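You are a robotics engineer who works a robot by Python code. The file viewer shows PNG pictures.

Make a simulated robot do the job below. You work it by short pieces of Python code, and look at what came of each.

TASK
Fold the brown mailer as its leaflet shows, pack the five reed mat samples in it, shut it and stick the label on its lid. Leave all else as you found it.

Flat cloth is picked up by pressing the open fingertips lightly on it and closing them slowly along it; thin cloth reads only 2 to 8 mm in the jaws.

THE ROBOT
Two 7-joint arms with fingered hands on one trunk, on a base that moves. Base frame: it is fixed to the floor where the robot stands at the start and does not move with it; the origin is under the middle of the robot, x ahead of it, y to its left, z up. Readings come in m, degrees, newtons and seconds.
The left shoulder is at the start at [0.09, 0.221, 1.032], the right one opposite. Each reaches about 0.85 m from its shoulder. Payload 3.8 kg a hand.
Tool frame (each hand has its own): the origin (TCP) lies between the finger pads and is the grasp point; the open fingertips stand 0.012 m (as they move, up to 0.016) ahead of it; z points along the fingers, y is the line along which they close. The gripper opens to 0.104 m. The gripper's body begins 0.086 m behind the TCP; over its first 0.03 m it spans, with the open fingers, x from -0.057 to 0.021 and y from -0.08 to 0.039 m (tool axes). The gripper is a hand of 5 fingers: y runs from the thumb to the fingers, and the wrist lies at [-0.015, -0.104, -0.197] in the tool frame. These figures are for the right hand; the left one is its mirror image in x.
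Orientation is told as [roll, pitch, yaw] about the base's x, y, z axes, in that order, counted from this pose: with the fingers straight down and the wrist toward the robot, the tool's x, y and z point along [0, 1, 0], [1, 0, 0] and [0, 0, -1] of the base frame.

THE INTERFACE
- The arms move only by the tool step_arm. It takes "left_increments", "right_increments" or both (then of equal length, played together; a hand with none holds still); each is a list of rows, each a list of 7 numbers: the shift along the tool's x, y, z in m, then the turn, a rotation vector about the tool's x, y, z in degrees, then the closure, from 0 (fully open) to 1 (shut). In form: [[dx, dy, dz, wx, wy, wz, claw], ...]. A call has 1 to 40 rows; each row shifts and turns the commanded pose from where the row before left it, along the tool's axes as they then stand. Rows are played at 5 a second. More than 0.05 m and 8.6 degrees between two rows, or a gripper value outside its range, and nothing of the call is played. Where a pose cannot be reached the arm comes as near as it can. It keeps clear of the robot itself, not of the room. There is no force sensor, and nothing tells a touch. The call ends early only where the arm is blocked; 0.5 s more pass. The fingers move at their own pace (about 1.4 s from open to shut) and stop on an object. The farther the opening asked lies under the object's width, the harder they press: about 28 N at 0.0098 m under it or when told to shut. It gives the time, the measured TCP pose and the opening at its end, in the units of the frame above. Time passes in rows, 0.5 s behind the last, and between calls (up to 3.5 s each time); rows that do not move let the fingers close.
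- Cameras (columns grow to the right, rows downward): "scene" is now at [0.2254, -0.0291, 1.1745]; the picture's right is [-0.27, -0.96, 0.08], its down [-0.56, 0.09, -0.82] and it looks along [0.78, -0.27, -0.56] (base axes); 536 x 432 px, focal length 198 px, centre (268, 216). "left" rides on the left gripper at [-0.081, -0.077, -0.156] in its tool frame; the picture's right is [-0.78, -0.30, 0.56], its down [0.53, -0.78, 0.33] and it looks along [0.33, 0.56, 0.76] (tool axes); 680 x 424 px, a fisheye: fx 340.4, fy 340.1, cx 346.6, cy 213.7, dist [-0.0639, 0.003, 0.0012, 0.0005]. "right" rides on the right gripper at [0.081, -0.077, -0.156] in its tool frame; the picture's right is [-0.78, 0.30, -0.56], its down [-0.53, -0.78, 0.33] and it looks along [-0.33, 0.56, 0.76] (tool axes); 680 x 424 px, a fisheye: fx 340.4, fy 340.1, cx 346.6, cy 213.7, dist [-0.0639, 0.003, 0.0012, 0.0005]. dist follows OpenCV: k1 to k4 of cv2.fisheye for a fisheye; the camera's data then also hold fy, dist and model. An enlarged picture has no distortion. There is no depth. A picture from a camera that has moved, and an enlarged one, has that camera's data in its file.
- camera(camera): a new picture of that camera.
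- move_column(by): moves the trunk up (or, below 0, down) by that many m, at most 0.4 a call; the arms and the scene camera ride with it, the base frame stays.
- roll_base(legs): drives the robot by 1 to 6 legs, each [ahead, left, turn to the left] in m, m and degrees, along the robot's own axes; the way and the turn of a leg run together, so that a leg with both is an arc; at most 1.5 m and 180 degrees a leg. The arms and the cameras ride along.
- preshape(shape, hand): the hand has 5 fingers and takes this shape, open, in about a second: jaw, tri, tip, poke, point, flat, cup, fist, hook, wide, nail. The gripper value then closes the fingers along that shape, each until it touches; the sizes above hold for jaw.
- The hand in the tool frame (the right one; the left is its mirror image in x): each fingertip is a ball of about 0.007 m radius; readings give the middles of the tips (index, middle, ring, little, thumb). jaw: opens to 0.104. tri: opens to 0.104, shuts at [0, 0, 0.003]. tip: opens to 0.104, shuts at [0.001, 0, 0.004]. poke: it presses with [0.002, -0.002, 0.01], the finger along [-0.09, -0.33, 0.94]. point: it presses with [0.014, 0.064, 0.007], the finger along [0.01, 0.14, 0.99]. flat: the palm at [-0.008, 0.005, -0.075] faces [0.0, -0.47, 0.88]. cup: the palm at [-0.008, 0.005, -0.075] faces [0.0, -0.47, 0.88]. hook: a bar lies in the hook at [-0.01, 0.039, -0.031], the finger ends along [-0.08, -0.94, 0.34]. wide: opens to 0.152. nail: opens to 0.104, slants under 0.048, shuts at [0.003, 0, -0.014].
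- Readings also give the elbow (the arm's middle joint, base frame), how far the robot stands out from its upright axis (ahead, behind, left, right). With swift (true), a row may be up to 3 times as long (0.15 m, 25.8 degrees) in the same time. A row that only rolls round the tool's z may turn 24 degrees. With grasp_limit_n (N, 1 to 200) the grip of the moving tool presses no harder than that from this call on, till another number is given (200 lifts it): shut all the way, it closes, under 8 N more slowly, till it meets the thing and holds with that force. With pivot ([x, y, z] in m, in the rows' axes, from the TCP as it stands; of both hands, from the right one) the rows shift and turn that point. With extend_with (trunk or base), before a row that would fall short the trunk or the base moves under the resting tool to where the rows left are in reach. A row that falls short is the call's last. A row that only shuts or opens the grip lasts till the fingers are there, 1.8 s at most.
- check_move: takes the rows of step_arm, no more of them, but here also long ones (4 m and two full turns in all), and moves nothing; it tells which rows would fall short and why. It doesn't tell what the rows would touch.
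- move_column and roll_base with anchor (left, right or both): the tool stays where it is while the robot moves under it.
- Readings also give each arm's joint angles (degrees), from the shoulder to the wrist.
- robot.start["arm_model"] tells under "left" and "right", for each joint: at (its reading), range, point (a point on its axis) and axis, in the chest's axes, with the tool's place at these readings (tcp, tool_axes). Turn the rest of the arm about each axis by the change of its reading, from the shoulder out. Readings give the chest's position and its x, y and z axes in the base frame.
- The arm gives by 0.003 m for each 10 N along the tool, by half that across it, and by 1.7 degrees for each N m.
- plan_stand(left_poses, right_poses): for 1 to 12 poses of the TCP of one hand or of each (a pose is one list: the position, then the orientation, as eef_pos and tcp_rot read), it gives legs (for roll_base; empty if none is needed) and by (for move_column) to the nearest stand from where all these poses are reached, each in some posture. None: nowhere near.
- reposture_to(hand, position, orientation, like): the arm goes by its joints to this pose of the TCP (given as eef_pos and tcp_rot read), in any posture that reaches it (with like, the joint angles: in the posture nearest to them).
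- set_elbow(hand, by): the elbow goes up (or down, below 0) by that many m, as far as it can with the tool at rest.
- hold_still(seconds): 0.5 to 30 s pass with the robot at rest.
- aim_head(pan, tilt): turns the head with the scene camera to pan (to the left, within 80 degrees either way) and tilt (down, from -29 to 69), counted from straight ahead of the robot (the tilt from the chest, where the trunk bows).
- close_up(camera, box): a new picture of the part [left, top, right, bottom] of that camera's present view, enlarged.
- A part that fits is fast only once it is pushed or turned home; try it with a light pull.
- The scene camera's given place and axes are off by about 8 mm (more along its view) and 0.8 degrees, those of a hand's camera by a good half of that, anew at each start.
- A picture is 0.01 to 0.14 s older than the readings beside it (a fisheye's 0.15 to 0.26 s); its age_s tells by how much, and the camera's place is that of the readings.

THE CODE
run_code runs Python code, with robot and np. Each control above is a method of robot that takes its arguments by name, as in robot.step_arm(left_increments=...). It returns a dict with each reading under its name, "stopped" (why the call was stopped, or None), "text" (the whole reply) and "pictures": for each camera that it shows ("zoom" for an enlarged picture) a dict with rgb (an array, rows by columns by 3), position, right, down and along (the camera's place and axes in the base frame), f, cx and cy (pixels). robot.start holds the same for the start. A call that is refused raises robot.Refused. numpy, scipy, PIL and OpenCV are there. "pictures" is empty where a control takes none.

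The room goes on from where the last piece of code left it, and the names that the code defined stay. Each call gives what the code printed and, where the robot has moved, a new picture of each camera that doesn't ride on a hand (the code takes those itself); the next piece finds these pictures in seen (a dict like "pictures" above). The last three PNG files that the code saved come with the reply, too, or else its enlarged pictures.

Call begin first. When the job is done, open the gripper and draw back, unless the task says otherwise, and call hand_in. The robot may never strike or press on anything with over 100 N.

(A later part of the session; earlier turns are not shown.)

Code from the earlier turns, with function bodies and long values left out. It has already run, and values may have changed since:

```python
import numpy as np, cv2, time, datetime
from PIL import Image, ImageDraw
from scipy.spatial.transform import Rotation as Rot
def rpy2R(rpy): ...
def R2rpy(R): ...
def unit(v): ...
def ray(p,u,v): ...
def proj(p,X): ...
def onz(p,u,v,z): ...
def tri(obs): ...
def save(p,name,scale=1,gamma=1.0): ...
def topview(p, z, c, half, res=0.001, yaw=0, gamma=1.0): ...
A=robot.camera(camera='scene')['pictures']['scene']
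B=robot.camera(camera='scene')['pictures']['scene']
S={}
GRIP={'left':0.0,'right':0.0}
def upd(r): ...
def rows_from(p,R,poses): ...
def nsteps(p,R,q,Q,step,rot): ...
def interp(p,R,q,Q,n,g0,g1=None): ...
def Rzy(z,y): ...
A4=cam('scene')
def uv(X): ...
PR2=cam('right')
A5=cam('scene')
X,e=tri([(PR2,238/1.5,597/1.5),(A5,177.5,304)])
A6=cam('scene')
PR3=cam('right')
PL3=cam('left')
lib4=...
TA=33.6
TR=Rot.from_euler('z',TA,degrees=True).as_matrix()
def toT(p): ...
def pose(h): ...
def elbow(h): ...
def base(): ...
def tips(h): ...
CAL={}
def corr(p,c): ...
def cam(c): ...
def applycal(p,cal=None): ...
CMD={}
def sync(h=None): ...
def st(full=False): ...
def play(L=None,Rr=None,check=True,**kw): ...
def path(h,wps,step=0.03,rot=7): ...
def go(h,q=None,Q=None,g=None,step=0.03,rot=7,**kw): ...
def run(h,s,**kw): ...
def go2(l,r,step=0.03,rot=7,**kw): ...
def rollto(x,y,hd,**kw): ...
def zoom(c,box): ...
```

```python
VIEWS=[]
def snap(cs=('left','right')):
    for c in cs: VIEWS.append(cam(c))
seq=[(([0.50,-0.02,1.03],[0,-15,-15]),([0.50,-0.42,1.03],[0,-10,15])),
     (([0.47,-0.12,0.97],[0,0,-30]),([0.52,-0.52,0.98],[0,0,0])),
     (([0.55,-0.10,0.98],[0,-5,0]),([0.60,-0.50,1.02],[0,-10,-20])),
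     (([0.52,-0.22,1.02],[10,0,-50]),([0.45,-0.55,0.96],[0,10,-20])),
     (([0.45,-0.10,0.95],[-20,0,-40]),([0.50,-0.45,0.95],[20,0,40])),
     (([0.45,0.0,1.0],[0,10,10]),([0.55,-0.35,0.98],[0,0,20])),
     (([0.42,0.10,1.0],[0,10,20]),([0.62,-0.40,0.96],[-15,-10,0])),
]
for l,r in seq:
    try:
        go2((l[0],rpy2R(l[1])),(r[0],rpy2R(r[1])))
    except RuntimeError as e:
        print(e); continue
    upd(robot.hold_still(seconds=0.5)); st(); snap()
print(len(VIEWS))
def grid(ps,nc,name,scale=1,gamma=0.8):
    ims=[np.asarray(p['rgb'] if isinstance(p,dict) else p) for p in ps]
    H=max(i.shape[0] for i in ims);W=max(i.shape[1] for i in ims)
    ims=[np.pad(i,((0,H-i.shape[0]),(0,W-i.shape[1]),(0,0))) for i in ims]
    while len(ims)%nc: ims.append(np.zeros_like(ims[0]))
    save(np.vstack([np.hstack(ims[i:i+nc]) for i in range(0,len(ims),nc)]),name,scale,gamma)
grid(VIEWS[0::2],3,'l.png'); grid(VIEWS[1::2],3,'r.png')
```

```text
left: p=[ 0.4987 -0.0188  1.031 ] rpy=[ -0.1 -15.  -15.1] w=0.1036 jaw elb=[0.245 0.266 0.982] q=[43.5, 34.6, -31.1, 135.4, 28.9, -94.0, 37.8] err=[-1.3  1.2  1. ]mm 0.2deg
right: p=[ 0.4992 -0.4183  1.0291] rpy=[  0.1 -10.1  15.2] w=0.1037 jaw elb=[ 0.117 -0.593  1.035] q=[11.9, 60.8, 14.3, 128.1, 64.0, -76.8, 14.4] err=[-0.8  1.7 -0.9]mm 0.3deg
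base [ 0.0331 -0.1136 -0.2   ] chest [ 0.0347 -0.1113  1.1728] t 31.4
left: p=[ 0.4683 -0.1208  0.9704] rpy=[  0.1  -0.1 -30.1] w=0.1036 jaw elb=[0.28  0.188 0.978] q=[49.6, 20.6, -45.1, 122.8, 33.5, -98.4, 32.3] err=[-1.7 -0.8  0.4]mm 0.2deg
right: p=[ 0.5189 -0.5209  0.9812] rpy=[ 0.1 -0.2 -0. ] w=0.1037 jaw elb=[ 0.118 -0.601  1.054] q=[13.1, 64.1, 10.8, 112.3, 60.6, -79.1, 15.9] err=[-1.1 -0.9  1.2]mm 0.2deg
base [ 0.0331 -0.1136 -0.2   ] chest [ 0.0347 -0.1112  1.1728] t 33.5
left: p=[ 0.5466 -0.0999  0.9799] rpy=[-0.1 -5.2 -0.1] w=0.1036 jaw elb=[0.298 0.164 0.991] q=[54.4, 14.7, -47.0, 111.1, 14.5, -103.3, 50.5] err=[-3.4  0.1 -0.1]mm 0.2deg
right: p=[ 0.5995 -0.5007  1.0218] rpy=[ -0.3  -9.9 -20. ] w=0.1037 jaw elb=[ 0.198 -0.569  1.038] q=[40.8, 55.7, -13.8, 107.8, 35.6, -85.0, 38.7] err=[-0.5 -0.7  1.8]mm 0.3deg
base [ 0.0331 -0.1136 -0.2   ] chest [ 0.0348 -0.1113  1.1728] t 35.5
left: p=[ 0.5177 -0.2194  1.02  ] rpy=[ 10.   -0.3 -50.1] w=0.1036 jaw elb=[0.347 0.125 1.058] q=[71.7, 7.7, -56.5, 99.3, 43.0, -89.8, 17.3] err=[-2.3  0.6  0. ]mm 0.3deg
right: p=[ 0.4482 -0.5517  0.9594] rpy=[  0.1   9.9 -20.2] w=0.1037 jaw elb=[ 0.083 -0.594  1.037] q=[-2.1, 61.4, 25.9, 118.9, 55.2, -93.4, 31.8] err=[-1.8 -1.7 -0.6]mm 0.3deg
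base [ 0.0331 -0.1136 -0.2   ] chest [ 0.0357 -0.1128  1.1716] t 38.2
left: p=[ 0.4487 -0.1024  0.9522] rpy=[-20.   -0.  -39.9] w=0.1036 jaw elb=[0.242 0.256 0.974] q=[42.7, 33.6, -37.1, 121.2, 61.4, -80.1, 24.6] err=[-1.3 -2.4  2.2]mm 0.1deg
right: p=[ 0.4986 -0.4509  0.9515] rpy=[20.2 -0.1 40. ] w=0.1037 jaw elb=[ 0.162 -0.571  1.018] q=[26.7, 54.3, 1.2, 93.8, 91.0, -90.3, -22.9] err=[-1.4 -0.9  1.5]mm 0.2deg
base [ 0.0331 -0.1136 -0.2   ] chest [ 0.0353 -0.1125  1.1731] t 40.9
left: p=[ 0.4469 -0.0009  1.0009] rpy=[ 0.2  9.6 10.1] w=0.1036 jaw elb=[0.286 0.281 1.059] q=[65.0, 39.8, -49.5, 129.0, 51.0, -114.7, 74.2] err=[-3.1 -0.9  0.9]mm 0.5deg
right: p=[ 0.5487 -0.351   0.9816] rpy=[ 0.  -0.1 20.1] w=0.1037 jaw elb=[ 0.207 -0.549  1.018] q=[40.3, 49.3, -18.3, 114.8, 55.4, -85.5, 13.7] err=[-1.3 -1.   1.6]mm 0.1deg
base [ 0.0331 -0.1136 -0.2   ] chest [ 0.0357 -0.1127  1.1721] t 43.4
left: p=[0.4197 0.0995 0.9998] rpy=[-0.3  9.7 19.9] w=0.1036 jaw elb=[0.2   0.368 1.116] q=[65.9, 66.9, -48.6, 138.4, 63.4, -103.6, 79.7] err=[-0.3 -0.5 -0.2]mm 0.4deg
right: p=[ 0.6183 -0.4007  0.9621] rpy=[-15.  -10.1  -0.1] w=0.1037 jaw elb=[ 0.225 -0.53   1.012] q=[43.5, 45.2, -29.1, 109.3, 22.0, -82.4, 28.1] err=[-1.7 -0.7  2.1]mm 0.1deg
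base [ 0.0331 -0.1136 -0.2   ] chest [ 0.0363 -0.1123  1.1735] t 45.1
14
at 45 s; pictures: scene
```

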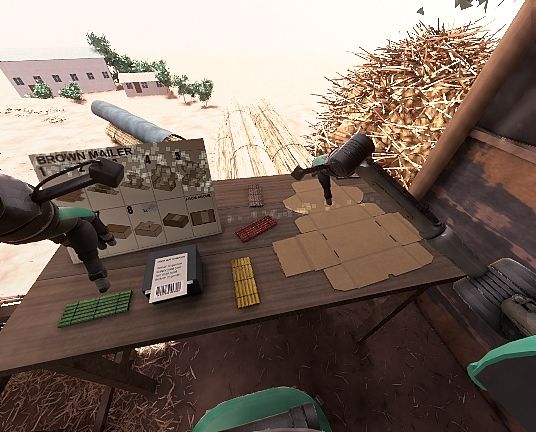

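View /workdir/runs/start0/l.png

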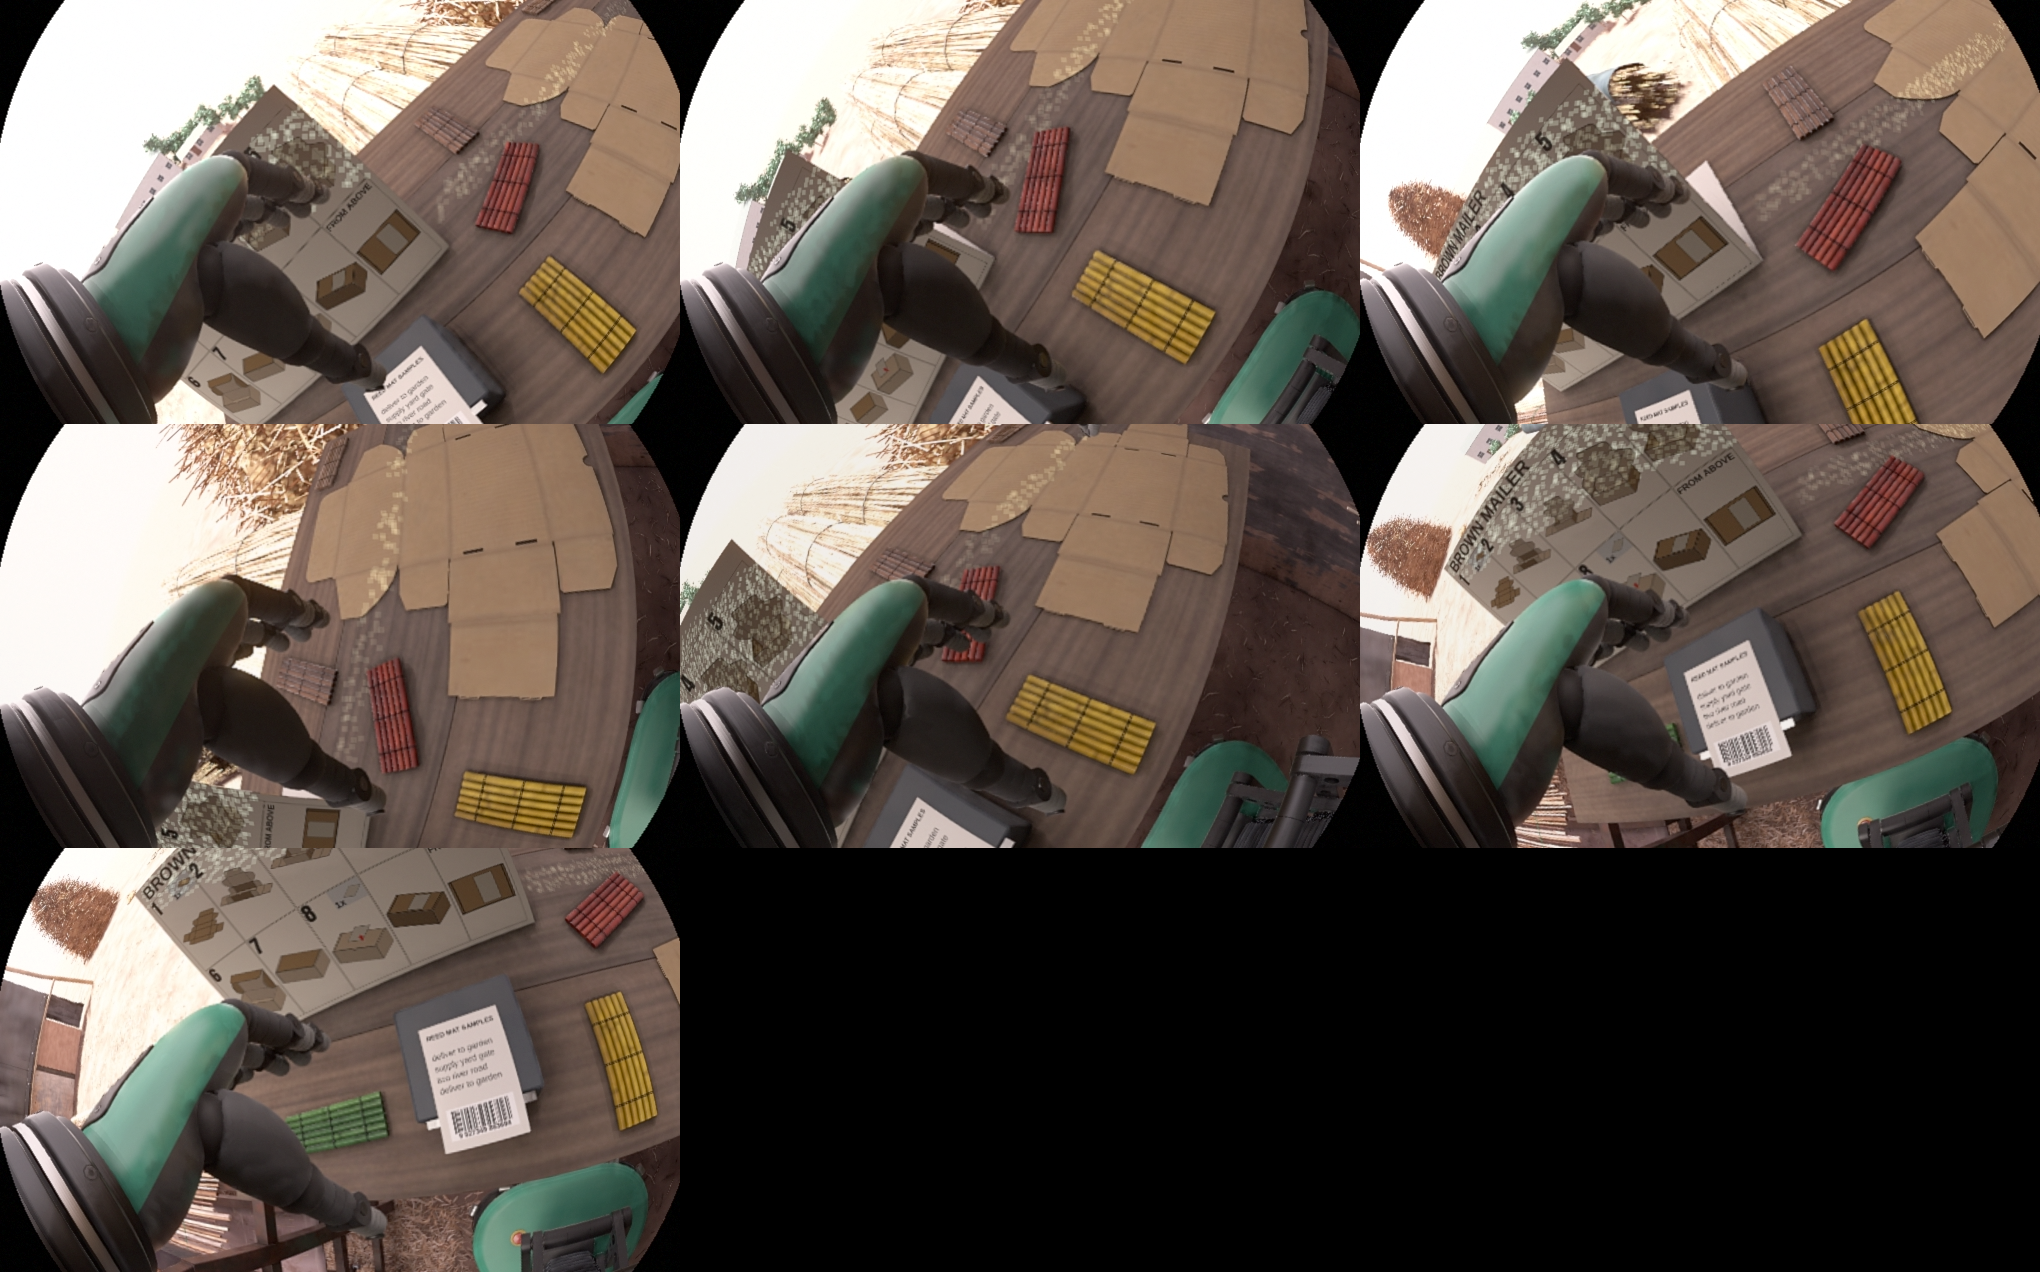

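View /workdir/runs/start0/r.png

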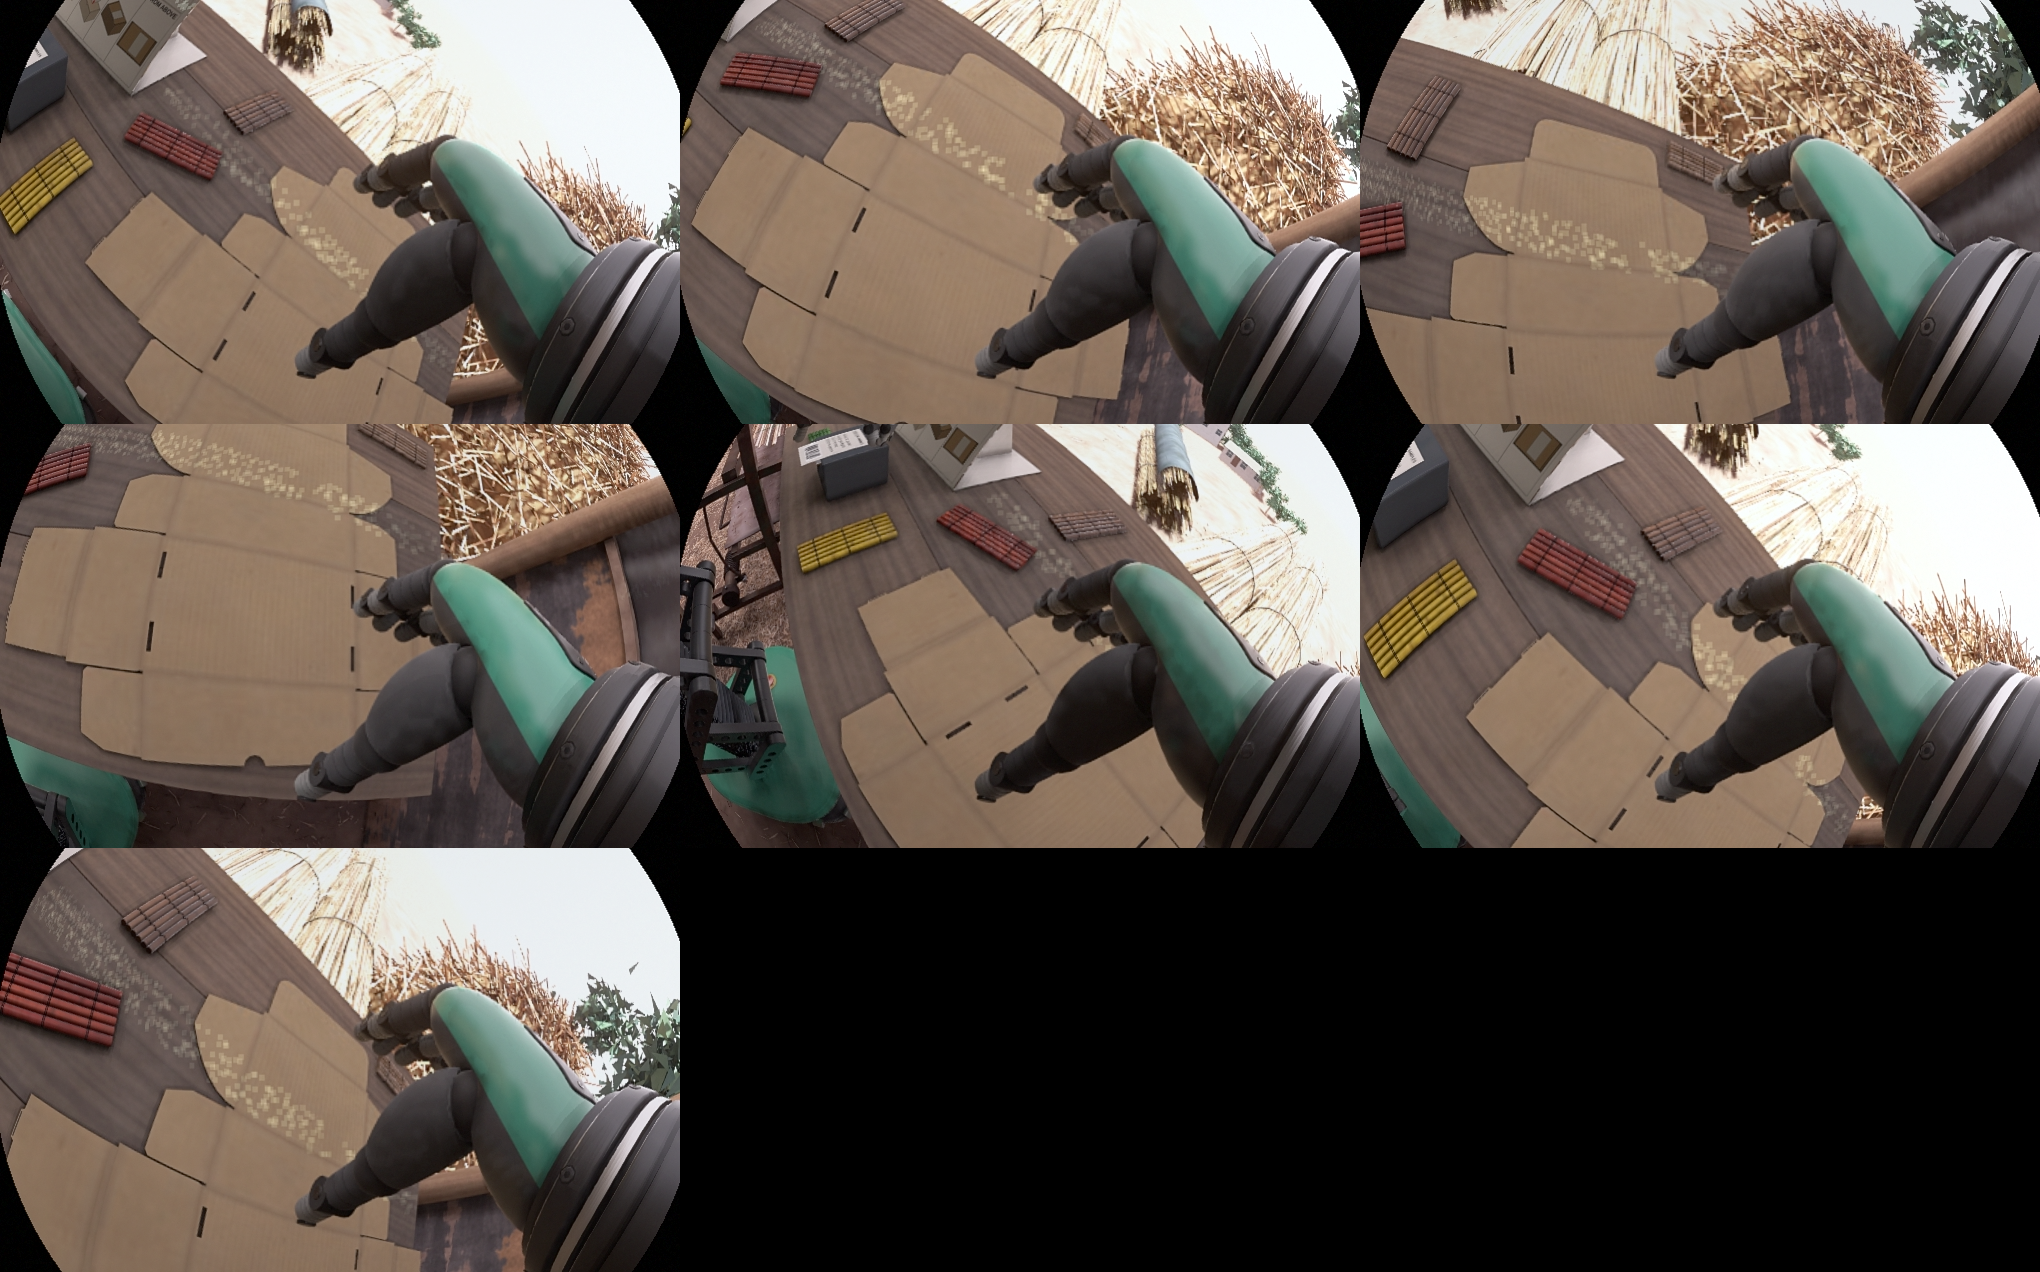

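```python
open('lib.py','a').write('''
def grid(ps,nc,name,scale=1,gamma=0.8):
    ims=[np.asarray(p['rgb'] if isinstance(p,dict) else p) for p in ps]
    H=max(i.shape[0] for i in ims);W=max(i.shape[1] for i in ims)
    ims=[np.pad(i,((0,H-i.shape[0]),(0,W-i.shape[1]),(0,0))) for i in ims]
    while len(ims)%nc: ims.append(np.zeros_like(ims[0]))
    save(np.vstack([np.hstack(ims[i:i+nc]) for i in range(0,len(ims),nc)]),name,scale,gamma)
''')
lib5=r'''
def zoom(c,box):
    z=corr(toT(robot.close_up(camera=c,box=[int(round(b)) for b in box])['pictures']['zoom']),c); z['S']=dict(S); z['zoom']=True
    return z
'''
go2(([0.42,0.14,1.05],rpy2R([0,0,10])),([0.45,-0.66,1.05],rpy2R([0,0,-10])))
for pan,tilt in[(-12,45),(-35,35),(10,35)]:
    upd(robot.aim_head(pan=pan,tilt=tilt)); upd(robot.hold_still(seconds=0.5))
    s=cam('scene')
    print(s['position'],s['along'])
    for c in([0.55,-0.45,0.79],[0.55,-0.1,0.79]):
        u,v=proj(s,c); z=robot.close_up(camera='scene',box=[int(u-75),int(v-60),int(u+75),int(v+61)])['pictures']['zoom']
        z=corr(toT(z),'scene'); z['S']=dict(S); VIEWS.append(z)
        print(z['along'],z['f'],z['cx'],z['cy'])
zz=corr(toT(robot.close_up(camera='right',box=[100,100,300,225])['pictures']['zoom']),'right'); pr=cam('right')
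print({k:v for k,v in zz.items() if k not in('rgb','raw')}); print({k:v for k,v in pr.items() if k not in('rgb','raw','S')})
grid(VIEWS[14:],3,'s1.png',0.9)
```

```text
[ 0.1665 -0.1309  1.2881] [ 0.603  -0.1454 -0.7844]
[ 0.603  -0.1454 -0.7844] 707.5 35.9 249.9
[ 0.603  -0.1454 -0.7844] 707.5 407.2 196.4
[ 0.1612 -0.1678  1.3053] [ 0.6013 -0.4682 -0.6475]
[ 0.6013 -0.4682 -0.6475] 707.5 293.0 135.7
[ 0.6013 -0.4682 -0.6475] 707.5 678.6 -39.3
[ 0.1766 -0.0957  1.3031] [ 0.7322  0.1427 -0.6659]
[ 0.7322  0.1427 -0.6659] 707.5 -260.4 0.0
[ 0.7322  0.1427 -0.6659] 707.5 178.7 57.1
{'position': array([ 0.3874, -0.5658,  1.2078]), 'right': array([ 0.1572, -0.816 ,  0.5561]), 'down': array([-0.8581, -0.3917, -0.3323]), 'along': array([ 0.489 , -0.4249, -0.7618]), 'f': 789.9, 'cx': 788.9, 'cy': 505.0, 'age_s': 0.223, 'name': 'right'}
{'position': array([ 0.3874, -0.5658,  1.2078]), 'right': array([ 0.1572, -0.816 ,  0.5561]), 'down': array([-0.8581, -0.3917, -0.3323]), 'along': array([ 0.489 , -0.4249, -0.7618]), 'f': 340.4, 'cx': 346.6, 'cy': 213.7, 'fy': 340.1, 'dist': array([-0.0639,  0.003 ,  0.0012,  0.0005]), 'model': 'fisheye', 'age_s': 0.223, 'name': 'right'}
at 53 s; pictures: scene, s1.png
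```

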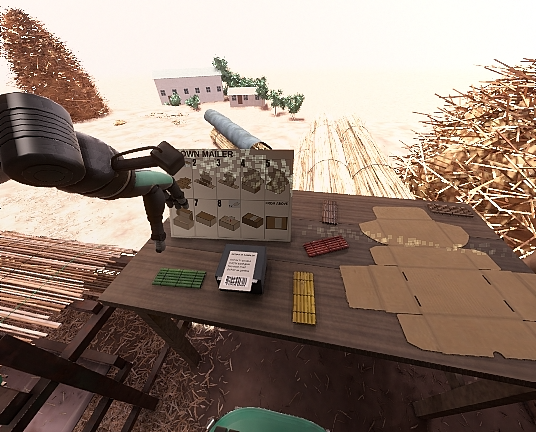

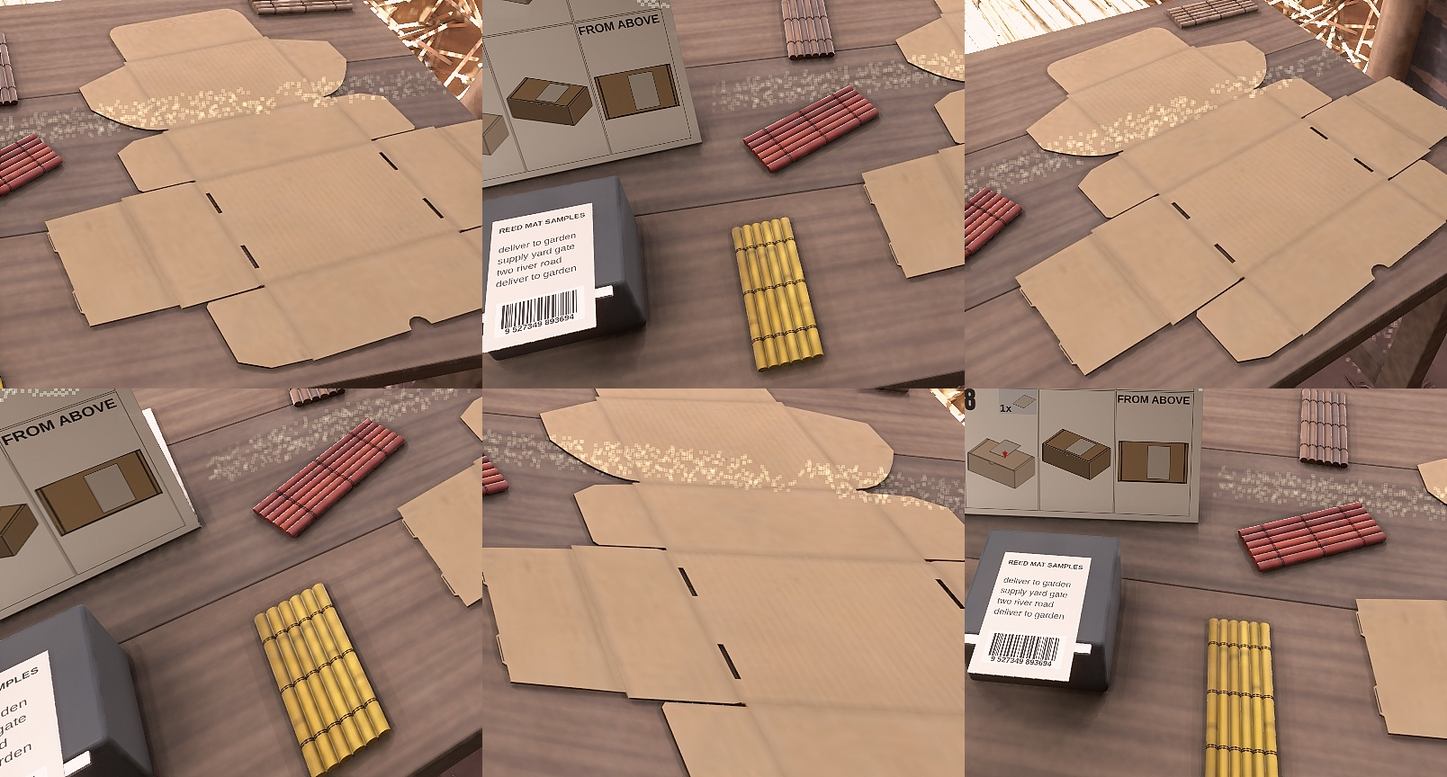

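```python
lib5=r'''
def zoom(c,box):
    z=corr(toT(robot.close_up(camera=c,box=[int(round(b)) for b in box])['pictures']['zoom']),c); z['S']=dict(S)
    return applycal(z)
'''
open('lib.py','a').write(lib5); exec(lib5)
from scipy.optimize import least_squares
from scipy.sparse import lil_matrix
Z0=0.793; cc=(0.65,-0.2); hf=(0.7,0.35); res=0.001
def px2X(px): return np.array([cc[0]+hf[1]-px[1]*res, cc[1]+hf[0]-px[0]*res, Z0])
def X2px(X): return np.array([(cc[1]+hf[0]-X[1])/res,(cc[0]+hf[1]-X[0])/res])
tops=[topview(v,Z0,cc,hf,res) for v in VIEWS]
ref=[topview(VIEWS[14],Z0,cc,hf,res),topview(VIEWS[15],Z0,cc,hf,res)]
save(np.vstack([np.maximum(ref[0]*(ref[1].sum(2,keepdims=True)==0),ref[1]),tops[6]]),'t.png',1,0.8)
```

```text
at 53 s; pictures: t.png
```

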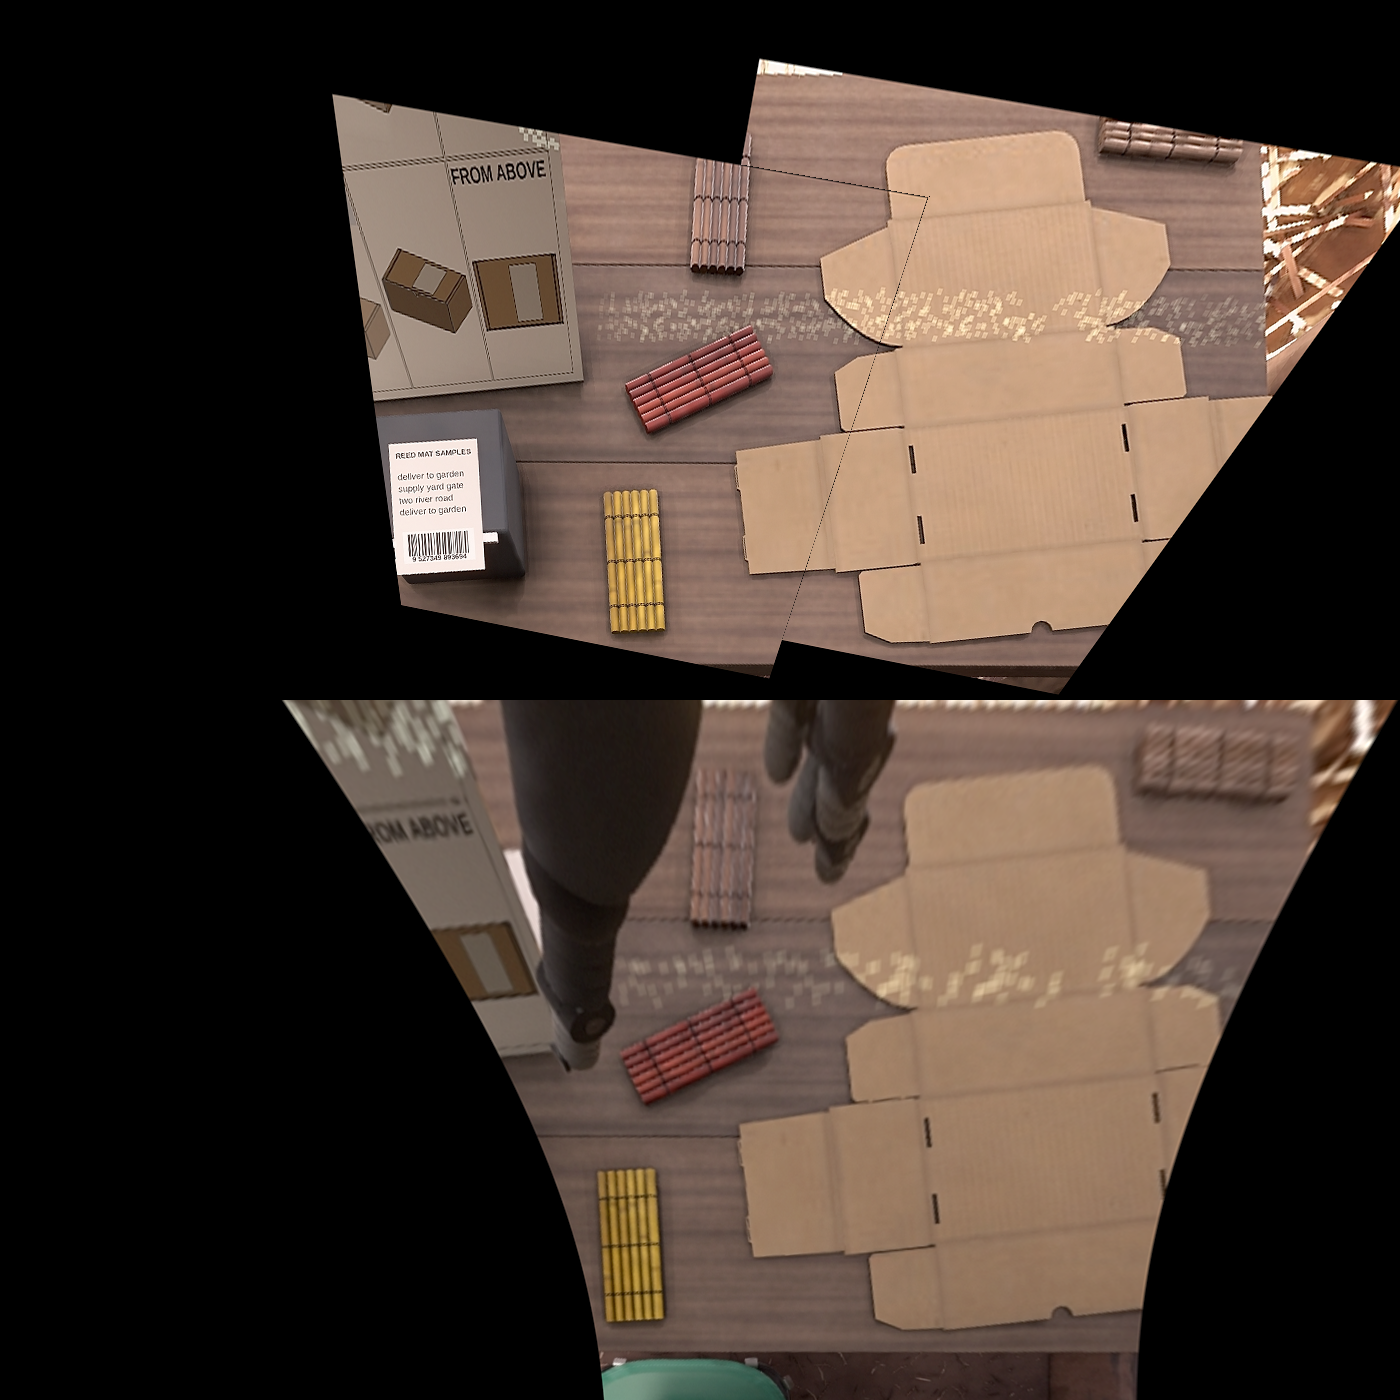

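```python
refim=np.maximum(ref[0]*(ref[1].sum(2,keepdims=True)==0),ref[1])
refim=np.where((ref[0].sum(2,keepdims=True)>0)&(np.arange(1400)[None,:,None]>775),ref[0],ref[1])
LM=[(912,459),(920,530),(1125,437),(1134,507),(1042,626),(737,451),(750,573),(862,573),(864,632),(836,372),(843,428),(822,260),(889,222),(890,150),(1075,137),(1168,250),(900,348),(630,490),(638,630),(634,560),(640,405),(762,352),(700,378),(718,268),(821,437),(836,570),(1185,395),(1145,540)]
def gray(im): return cv2.GaussianBlur(im.astype(np.float32),(0,0),1.3)
G=[gray(t) for t in tops]; GR=gray(refim)
def match(G,tpl,c,sr):
    h=tpl.shape[0]//2
    x0,y0=int(c[0]-sr-h),int(c[1]-sr-h)
    x0=max(x0,0);y0=max(y0,0)
    sub=G[y0:int(c[1]+sr+h+1),x0:int(c[0]+sr+h+1)]
    if sub.shape[0]<=tpl.shape[0] or sub.shape[1]<=tpl.shape[1]: return None,0
    m=cv2.matchTemplate(sub,tpl,cv2.TM_CCOEFF_NORMED)
    j,i=np.unravel_index(np.nanargmax(m),m.shape)
    if not(0<i<m.shape[1]-1 and 0<j<m.shape[0]-1): return None,0
    dx=0.5*(m[j,i-1]-m[j,i+1])/(m[j,i-1]-2*m[j,i]+m[j,i+1]); dy=0.5*(m[j-1,i]-m[j+1,i])/(m[j-1,i]-2*m[j,i]+m[j+1,i])
    return np.array([x0+i+h+dx,y0+j+h+dy]),m[j,i]
def norm3(G):
    return G/(cv2.GaussianBlur(G.mean(2),(0,0),60)[...,None]+5)
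obs=[]
for k,c in enumerate(LM):
    h=26; tpl=GR[c[1]-h:c[1]+h+1,c[0]-h:c[0]+h+1].mean(2)
    if (refim[c[1]-h:c[1]+h+1,c[0]-h:c[0]+h+1].sum(2)==0).mean()>0.03: print('skip',k); continue
    for i in range(len(VIEWS)):
        q,s=match(G[i].mean(2),tpl,c,45 if k>3 else 32)
        if q is not None and s>0.8:
            if (tops[i][max(0,int(q[1])-h):int(q[1])+h,int(q[0])-h:int(q[0])+h].sum(2)==0).mean()>0.01: continue
            obs.append((i,k,proj(VIEWS[i],px2X(q))))
print(len(obs),np.bincount([o[0] for o in obs]),np.bincount([o[1] for o in obs]))
names=['left','right','scene']
def BA(VIEWS,obs,X0,init=None,loss='cauchy'):
    nv=len(VIEWS); nk=len(X0)
    def unpack(x): return x[:18].reshape(3,6),x[18:18+6*nv].reshape(nv,6),x[18+6*nv:].reshape(nk,3)
    oi=np.array([o[0] for o in obs]); ok=np.array([o[1] for o in obs]); ouv=np.array([o[2] for o in obs])
    def rep(x):
        c,d,X=unpack(x); r=np.zeros((len(obs),2))
        for i in range(nv):
            m=oi==i
            if m.any():
                p=applycal(VIEWS[i],c[names.index(VIEWS[i]['name'])]+d[i]); r[m]=(proj(p,X[ok[m]])-ouv[m])*340/p['f']
        return r
    def f(x):
        c,d,X=unpack(x); r=rep(x)/0.5
        n=np.linalg.norm(r,axis=1,keepdims=True)+1e-9; r=r*np.sqrt(4*np.log1p(n**2/4))/n
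        return np.concatenate([r.ravel(),(c/np.array([.006]*3+[.012]*3)).ravel(),(d/np.array([.0007]*3+[.002]*3)).ravel(),((X-X0)/0.1).ravel()])
    x0=np.concatenate([np.zeros(18+6*nv),X0.ravel()]) if init is None else init
    s=least_squares(f,x0,x_scale=0.005,max_nfev=60)
    return unpack(s.x),rep(s.x),s
X0=np.array([px2X(c) for c in LM])
(c,d,X),r,sol=BA(VIEWS,obs,X0)
print(c); print(X); n=np.linalg.norm(r,axis=1); print(np.median(n),(n>2).sum()); print(d.std(0))
```

```text
skip 8
skip 18
skip 27
240 [12 18 13 13  9  9 13 12 16 10 11 13  5 11 19 12 19  6 10  9] [13 11  5  4  6 18 12 11  0 16 16 11  8  2  1  7 15 10  0 10  7  5  8 11 17 11  5]
[[ 0.007   0.0008  0.0032 -0.0011  0.0082 -0.0015]
 [ 0.0001  0.0065  0.0012 -0.0037 -0.0025 -0.0012]
 [ 0.003  -0.0021 -0.0081  0.0201 -0.0029 -0.0018]]
[[ 0.5535 -0.418   0.8023]
 [ 0.4809 -0.4256  0.8022]
 [ 0.5779 -0.6358  0.8016]
 [ 0.5058 -0.6432  0.802 ]
 [ 0.3831 -0.5479  0.8026]
 [ 0.5608 -0.2405  0.8022]
 [ 0.4355 -0.2533  0.8026]
 [ 0.4363 -0.3662  0.8026]
 [ 0.368  -0.364   0.793 ]
 [ 0.6433 -0.341   0.8024]
 [ 0.5847 -0.3479  0.8026]
 [ 0.7601 -0.3273  0.8022]
 [ 0.8004 -0.3965  0.8018]
 [ 0.8744 -0.3974  0.8033]
 [ 0.8748 -0.5794  0.8137]
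 [ 0.7715 -0.6816  0.803 ]
 [ 0.6687 -0.4065  0.802 ]
 [ 0.5153 -0.1322  0.8081]
 [ 0.37   -0.138   0.793 ]
 [ 0.4454 -0.1365  0.8075]
 [ 0.6029 -0.1417  0.807 ]
 [ 0.6553 -0.2636  0.8098]
 [ 0.6297 -0.2019  0.8083]
 [ 0.7445 -0.2198  0.8081]
 [ 0.5758 -0.3267  0.8025]
 [ 0.4392 -0.341   0.8024]
 [ 0.6211 -0.6972  0.8026]
 [ 0.46   -0.645   0.793 ]]
0.1453759697659922 2
[0.0003 0.0002 0.0003 0.0004 0.0007 0.0005]
at 53 s; pictures: none, as the robot has not moved
```

```python
for nme,cv in zip(names,c): CAL[nme]=cv
VC=[applycal(v,CAL[v['name']]+d[i]) for i,v in enumerate(VIEWS)]
ZC=0.8023
s=X[:4]; ctr=s.mean(0); ex=unit((s[0]+s[2]-s[1]-s[3])*[1,1,0]); ey=unit((s[0]+s[1]-s[2]-s[3])*[1,1,0])
print(ctr,np.degrees(np.arctan2(ex[1],ex[0])),np.degrees(np.arctan2(ey[1],ey[0]))-90)
byaw=np.degrees(np.arctan2(ey[1],ey[0]))-90
upd(robot.aim_head(pan=-30,tilt=40)); upd(robot.hold_still(seconds=0.5))
s0=cam('scene')
def zoomat(c,X,half,p=None):
    p=p or cam(c); u,v=proj(p,X); W,H=(536,432) if c=='scene' else (680,424)
    hh=half*H/W
    u=np.clip(u,half,W-half); v=np.clip(v,hh,H-hh)
    return zoom(c,[u-half,v-hh,u+half,v+hh])
def mosaic(ps,z,c,half,res,yaw=0):
    acc=None
    for p in ps:
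        t=topview(p,z,c,half,res,yaw).astype(np.float32)
        w=np.zeros(np.asarray(p['rgb']).shape,np.uint8); w[3:-3,3:-3]=255
        w=cv2.GaussianBlur(cv2.erode(w,np.ones((25,25),np.uint8),borderValue=0),(0,0),6)
        q=dict(p); q['rgb']=w; m=topview(q,z,c,half,res,yaw).astype(np.float32)/255
        acc=(t*m,m) if acc is None else (acc[0]+t*m,acc[1]+m)
    return (acc[0]/np.maximum(acc[1],1e-3)).clip(0,255).astype(np.uint8)
ZS=[zoomat('scene',[x,y,ZC],46,s0) for x,y in[(0.47,-0.33),(0.47,-0.5),(0.5,-0.7),(0.65,-0.38),(0.7,-0.65),(0.82,-0.45)]]
def gridlines(im,c,half,res,step=0.05,yaw=0,rel=False):
    im=Image.fromarray(im); dr=ImageDraw.Draw(im,'RGBA')
    c=(0,0) if rel is True else (rel if rel is not False else c)
    for x in np.arange(np.ceil((c[0]-half[1])/step)*step,c[0]+half[1],step):
        r=(c[0]+half[1]-x)/res; dr.line([(0,r),(im.width,r)],fill=(0,255,255,70)); dr.text((2,r),f'{x:.2f}',fill=(255,255,0,255))
    for y in np.arange(np.ceil((c[1]-half[0])/step)*step,c[1]+half[0],step):
        r=(c[1]+half[0]-y)/res; dr.line([(r,0),(r,im.height)],fill=(0,255,255,70)); dr.text((r+2,2),f'{y:.2f}',fill=(255,255,0,255))
    return np.array(im)
import inspect
exb=np.array([np.cos(np.radians(byaw)),np.sin(np.radians(byaw)),0]); eyb=np.array([-exb[1],exb[0],0])
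m=mosaic(ZS,ZC,ctr+0.1*exb,(0.32,0.28),0.0005,byaw)
save(gridlines(m,None,(0.32,0.28),0.0005,rel=(0.1,0)),'t.png')
```

```text
[ 0.5295 -0.5307  0.802 ] 5.888865421231229 6.469056665285038
at 55 s; pictures: scene, t.png
```

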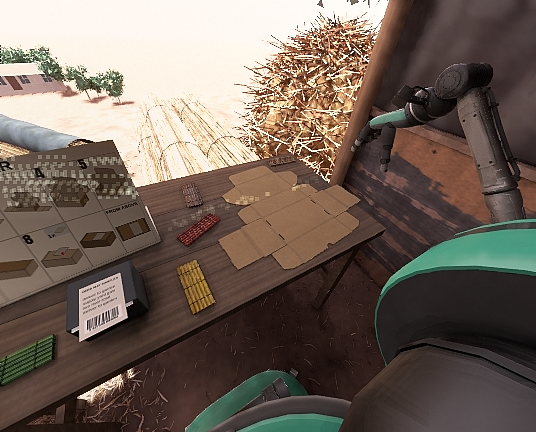

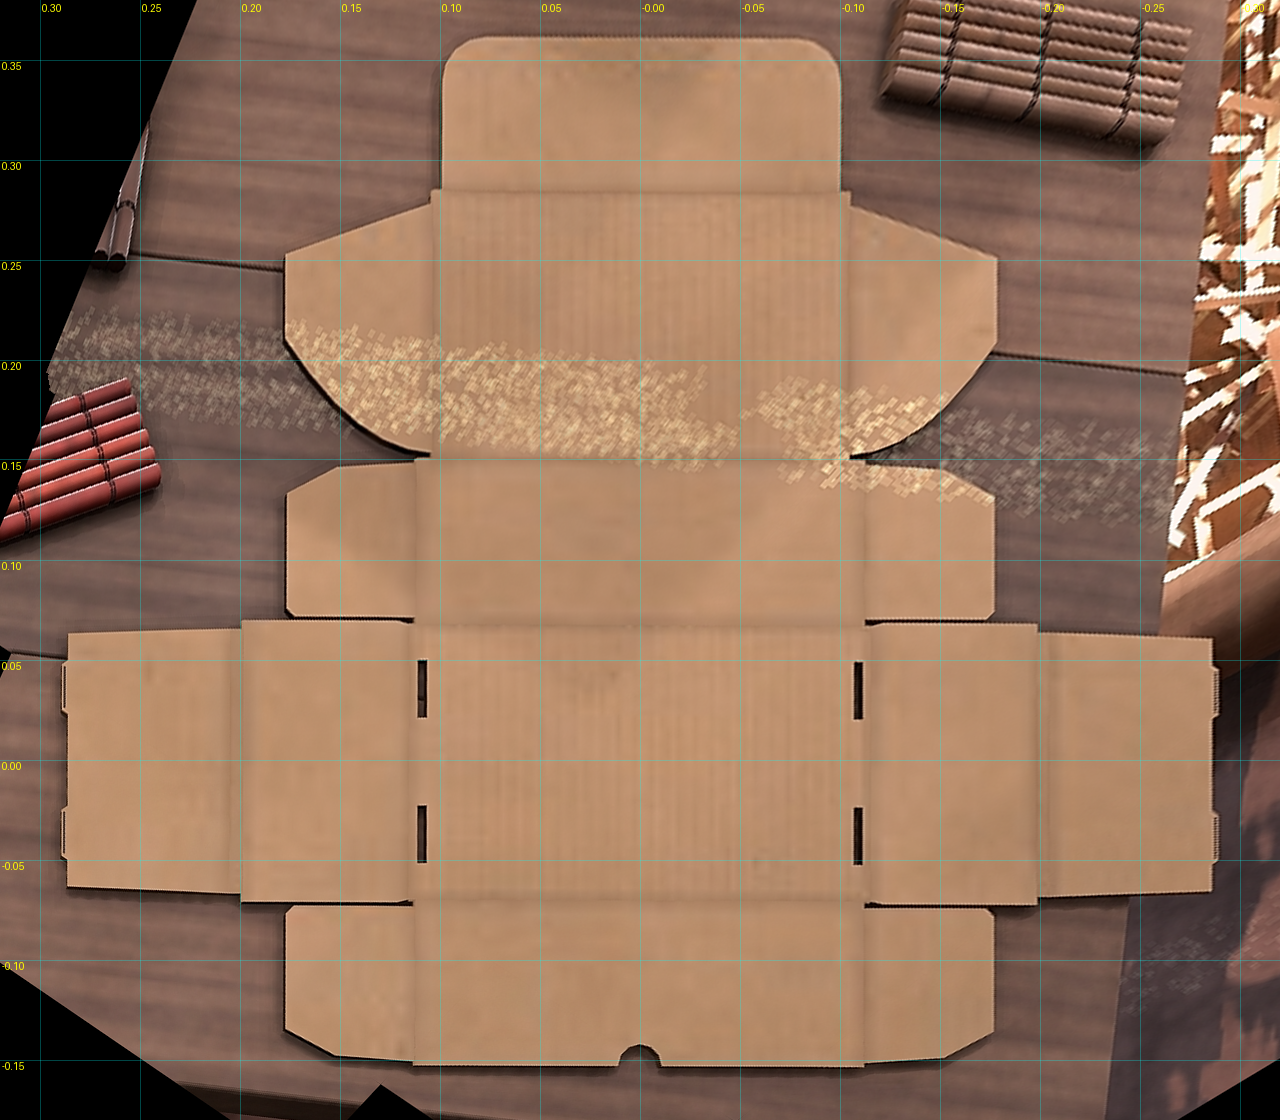

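```python
lib6=r'''
def zoomat(c,X,half,p=None):
    p=p or cam(c); u,v=proj(p,X); W,H=(536,432) if c=='scene' else (680,424)
    hh=half*H/W
    u=np.clip(u,half,W-half); v=np.clip(v,hh,H-hh)
    return zoom(c,[u-half,v-hh,u+half,v+hh])
def mosaic(ps,z,c,half,res,yaw=0):
    acc=None
    for p in ps:
        t=topview(p,z,c,half,res,yaw).astype(np.float32)
        w=np.zeros(np.asarray(p['rgb']).shape,np.uint8); w[3:-3,3:-3]=255
        w=cv2.GaussianBlur(cv2.erode(w,np.ones((25,25),np.uint8),borderValue=0),(0,0),6)
        q=dict(p); q['rgb']=w; m=topview(q,z,c,half,res,yaw).astype(np.float32)/255
        acc=(t*m,m) if acc is None else (acc[0]+t*m,acc[1]+m)
    return (acc[0]/np.maximum(acc[1],1e-3)).clip(0,255).astype(np.uint8)
def gridlines(im,c,half,res,step=0.05):
    im=Image.fromarray(im); dr=ImageDraw.Draw(im,'RGBA')
    for x in np.arange(np.ceil((c[0]-half[1])/step)*step,c[0]+half[1],step):
        r=(c[0]+half[1]-x)/res; dr.line([(0,r),(im.width,r)],fill=(0,255,255,70)); dr.text((2,r),f'{x:.2f}',fill=(255,255,0,255))
    for y in np.arange(np.ceil((c[1]-half[0])/step)*step,c[1]+half[0],step):
        r=(c[1]+half[0]-y)/res; dr.line([(r,0),(r,im.height)],fill=(0,255,255,70)); dr.text((r+2,2),f'{y:.2f}',fill=(255,255,0,255))
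    return np.array(im)
def planeview(p,o,a,b,ra,rb,res=0.0005,step=0.02,gamma=0.55):
    # picture on the plane o + s*a + t*b ; columns s, rows t
    U,V=np.meshgrid(np.arange(ra[0],ra[1],res),np.arange(rb[0],rb[1],res))
    X=o+U[...,None]*a+V[...,None]*b; uv=proj(p,X).astype(np.float32)
    im=cv2.remap(np.asarray(p['rgb']).astype(np.uint8),uv[...,0],uv[...,1],cv2.INTER_CUBIC)
    im=Image.fromarray((255*(im/255.)**gamma).astype(np.uint8)); dr=ImageDraw.Draw(im,'RGBA')
    if step:
      for s in np.arange(np.ceil(ra[0]/step)*step,ra[1],step):
        c=(s-ra[0])/res; dr.line([(c,0),(c,im.height)],fill=(0,255,255,160 if abs(s)<1e-6 else 60)); dr.text((c+1,1),f'{s*1000:.0f}',fill=(255,0,0,255))
      for t in np.arange(np.ceil(rb[0]/step)*step,rb[1],step):
        c=(t-rb[0])/res; dr.line([(0,c),(im.width,c)],fill=(0,255,255,160 if abs(t)<1e-6 else 60)); dr.text((1,c),f'{t*1000:.0f}',fill=(255,0,0,255))
    return np.array(im)
def shape(h,s):
    r=upd(robot.preshape(shape=s,hand=h)); GRIP[h]=0.0; return r
def grip(h,g,n=1,**kw):
    return run(h,[(CMD[h][0],CMD[h][1],g)]*n,check=False,**kw)
'''
open('lib.py','a').write(lib6); exec(lib6)
upd(robot.aim_head(pan=-5,tilt=25))
sp=cam('scene')['position']
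pp=np.array([0.60,-0.12,1.05]); xx=unit(sp-(pp+np.array([0,-0.03,0.05])))
zz=unit(np.cross(xx,[0,1,0])); zz=zz if zz[2]<0 else -zz
Q=np.stack([xx,np.cross(zz,xx),zz],1); Q=Q@Rot.from_euler('x',-30,degrees=True).as_matrix()
print(Q,R2rpy(Q))
go('right',[0.55,-0.4,1.05],rpy2R([0,-10,30]))
go('right',pp,Q); st()
def side(h='right'):
    p,R=pose(h); z=zoomat('scene',p-0.06*R[:,2],75)
    return planeview(z,p,R[:,1],R[:,2],(-0.13,0.13),(-0.2,0.04))
ims=[]
for s,gs in[('jaw',[0,1]),('point',[0]),('poke',[0]),('flat',[0]),('tip',[1])]:
    shape('right',s)
    for g in gs:
        if g: grip('right',g)
        ims.append(side()); print(s,g,S['right_fingertips'],S['right_grip_width'])
grid(ims,3,'h.png',1,1)
```

```text
[[-0.8798  0.2784 -0.3852]
 [ 0.055   0.8647  0.4992]
 [ 0.4721  0.4181 -0.7761]] [ 31.3101 -24.7123  72.1551]
left: p=[0.4187 0.1389 1.051 ] rpy=[-0.1 -0.2 10. ] w=0.1036 jaw elb=[0.129 0.396 1.161] q=[66.2, 83.5, -40.0, 143.5, 69.3, -89.7, 65.9] err=[-1.3 -1.1  1. ]mm 0.2deg
right: p=[ 0.5988 -0.1231  1.0515] rpy=[ 31.2 -25.   72.5] w=0.1037 jaw elb=[ 0.346 -0.379  1.07 ] q=[71.6, 11.5, -28.1, 51.5, 99.9, -91.8, -39.5] err=[-1.2 -3.1  1.5]mm 0.4deg
base [ 0.0331 -0.1136 -0.2   ] chest [ 0.0354 -0.1127  1.1727] t 61.6
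jaw 0 [[0.0059, 0.0584, 0.0038], [-0.0104, 0.0592, 0.0044], [-0.0286, 0.0589, 0.0002], [-0.0429, 0.0569, -0.0192], [0.0008, -0.0591, 0.0017]] 0.1037
jaw 1 [[0.0058, 0.0041, 0.0055], [-0.0114, 0.0033, 0.0041], [-0.027, 0.0046, 0.0004], [-0.0427, 0.0062, -0.0117], [0.0, -0.0071, 0.0033]] 0.0001
point 0 [[0.0147, 0.0641, -0.0011], [-0.0103, -0.0079, -0.0549], [-0.0239, -0.0105, -0.0593], [-0.038, -0.0107, -0.0607], [0.019, 0.0334, -0.0279]] 0.0001
poke 0 [[0.0013, 0.0065, 0.0051], [-0.0084, -0.0029, -0.0459], [-0.0247, -0.0079, -0.0488], [-0.0376, -0.0088, -0.0554], [0.0116, 0.0008, -0.0382]] 0.0001
flat 0 [[0.0098, 0.0927, -0.021], [-0.0105, 0.1, -0.013], [-0.0318, 0.0936, -0.0193], [-0.0555, 0.0662, -0.028], [0.0426, 0.0559, -0.0466]] 0.0958
tip 1 [[0.0027, 0.0049, 0.0038], [-0.0096, -0.0035, -0.0476], [-0.0243, -0.0071, -0.0544], [-0.0365, -0.0076, -0.0619], [-0.0004, -0.0081, 0.0047]] 0.0002
at 76 s; pictures: scene, h.png
```

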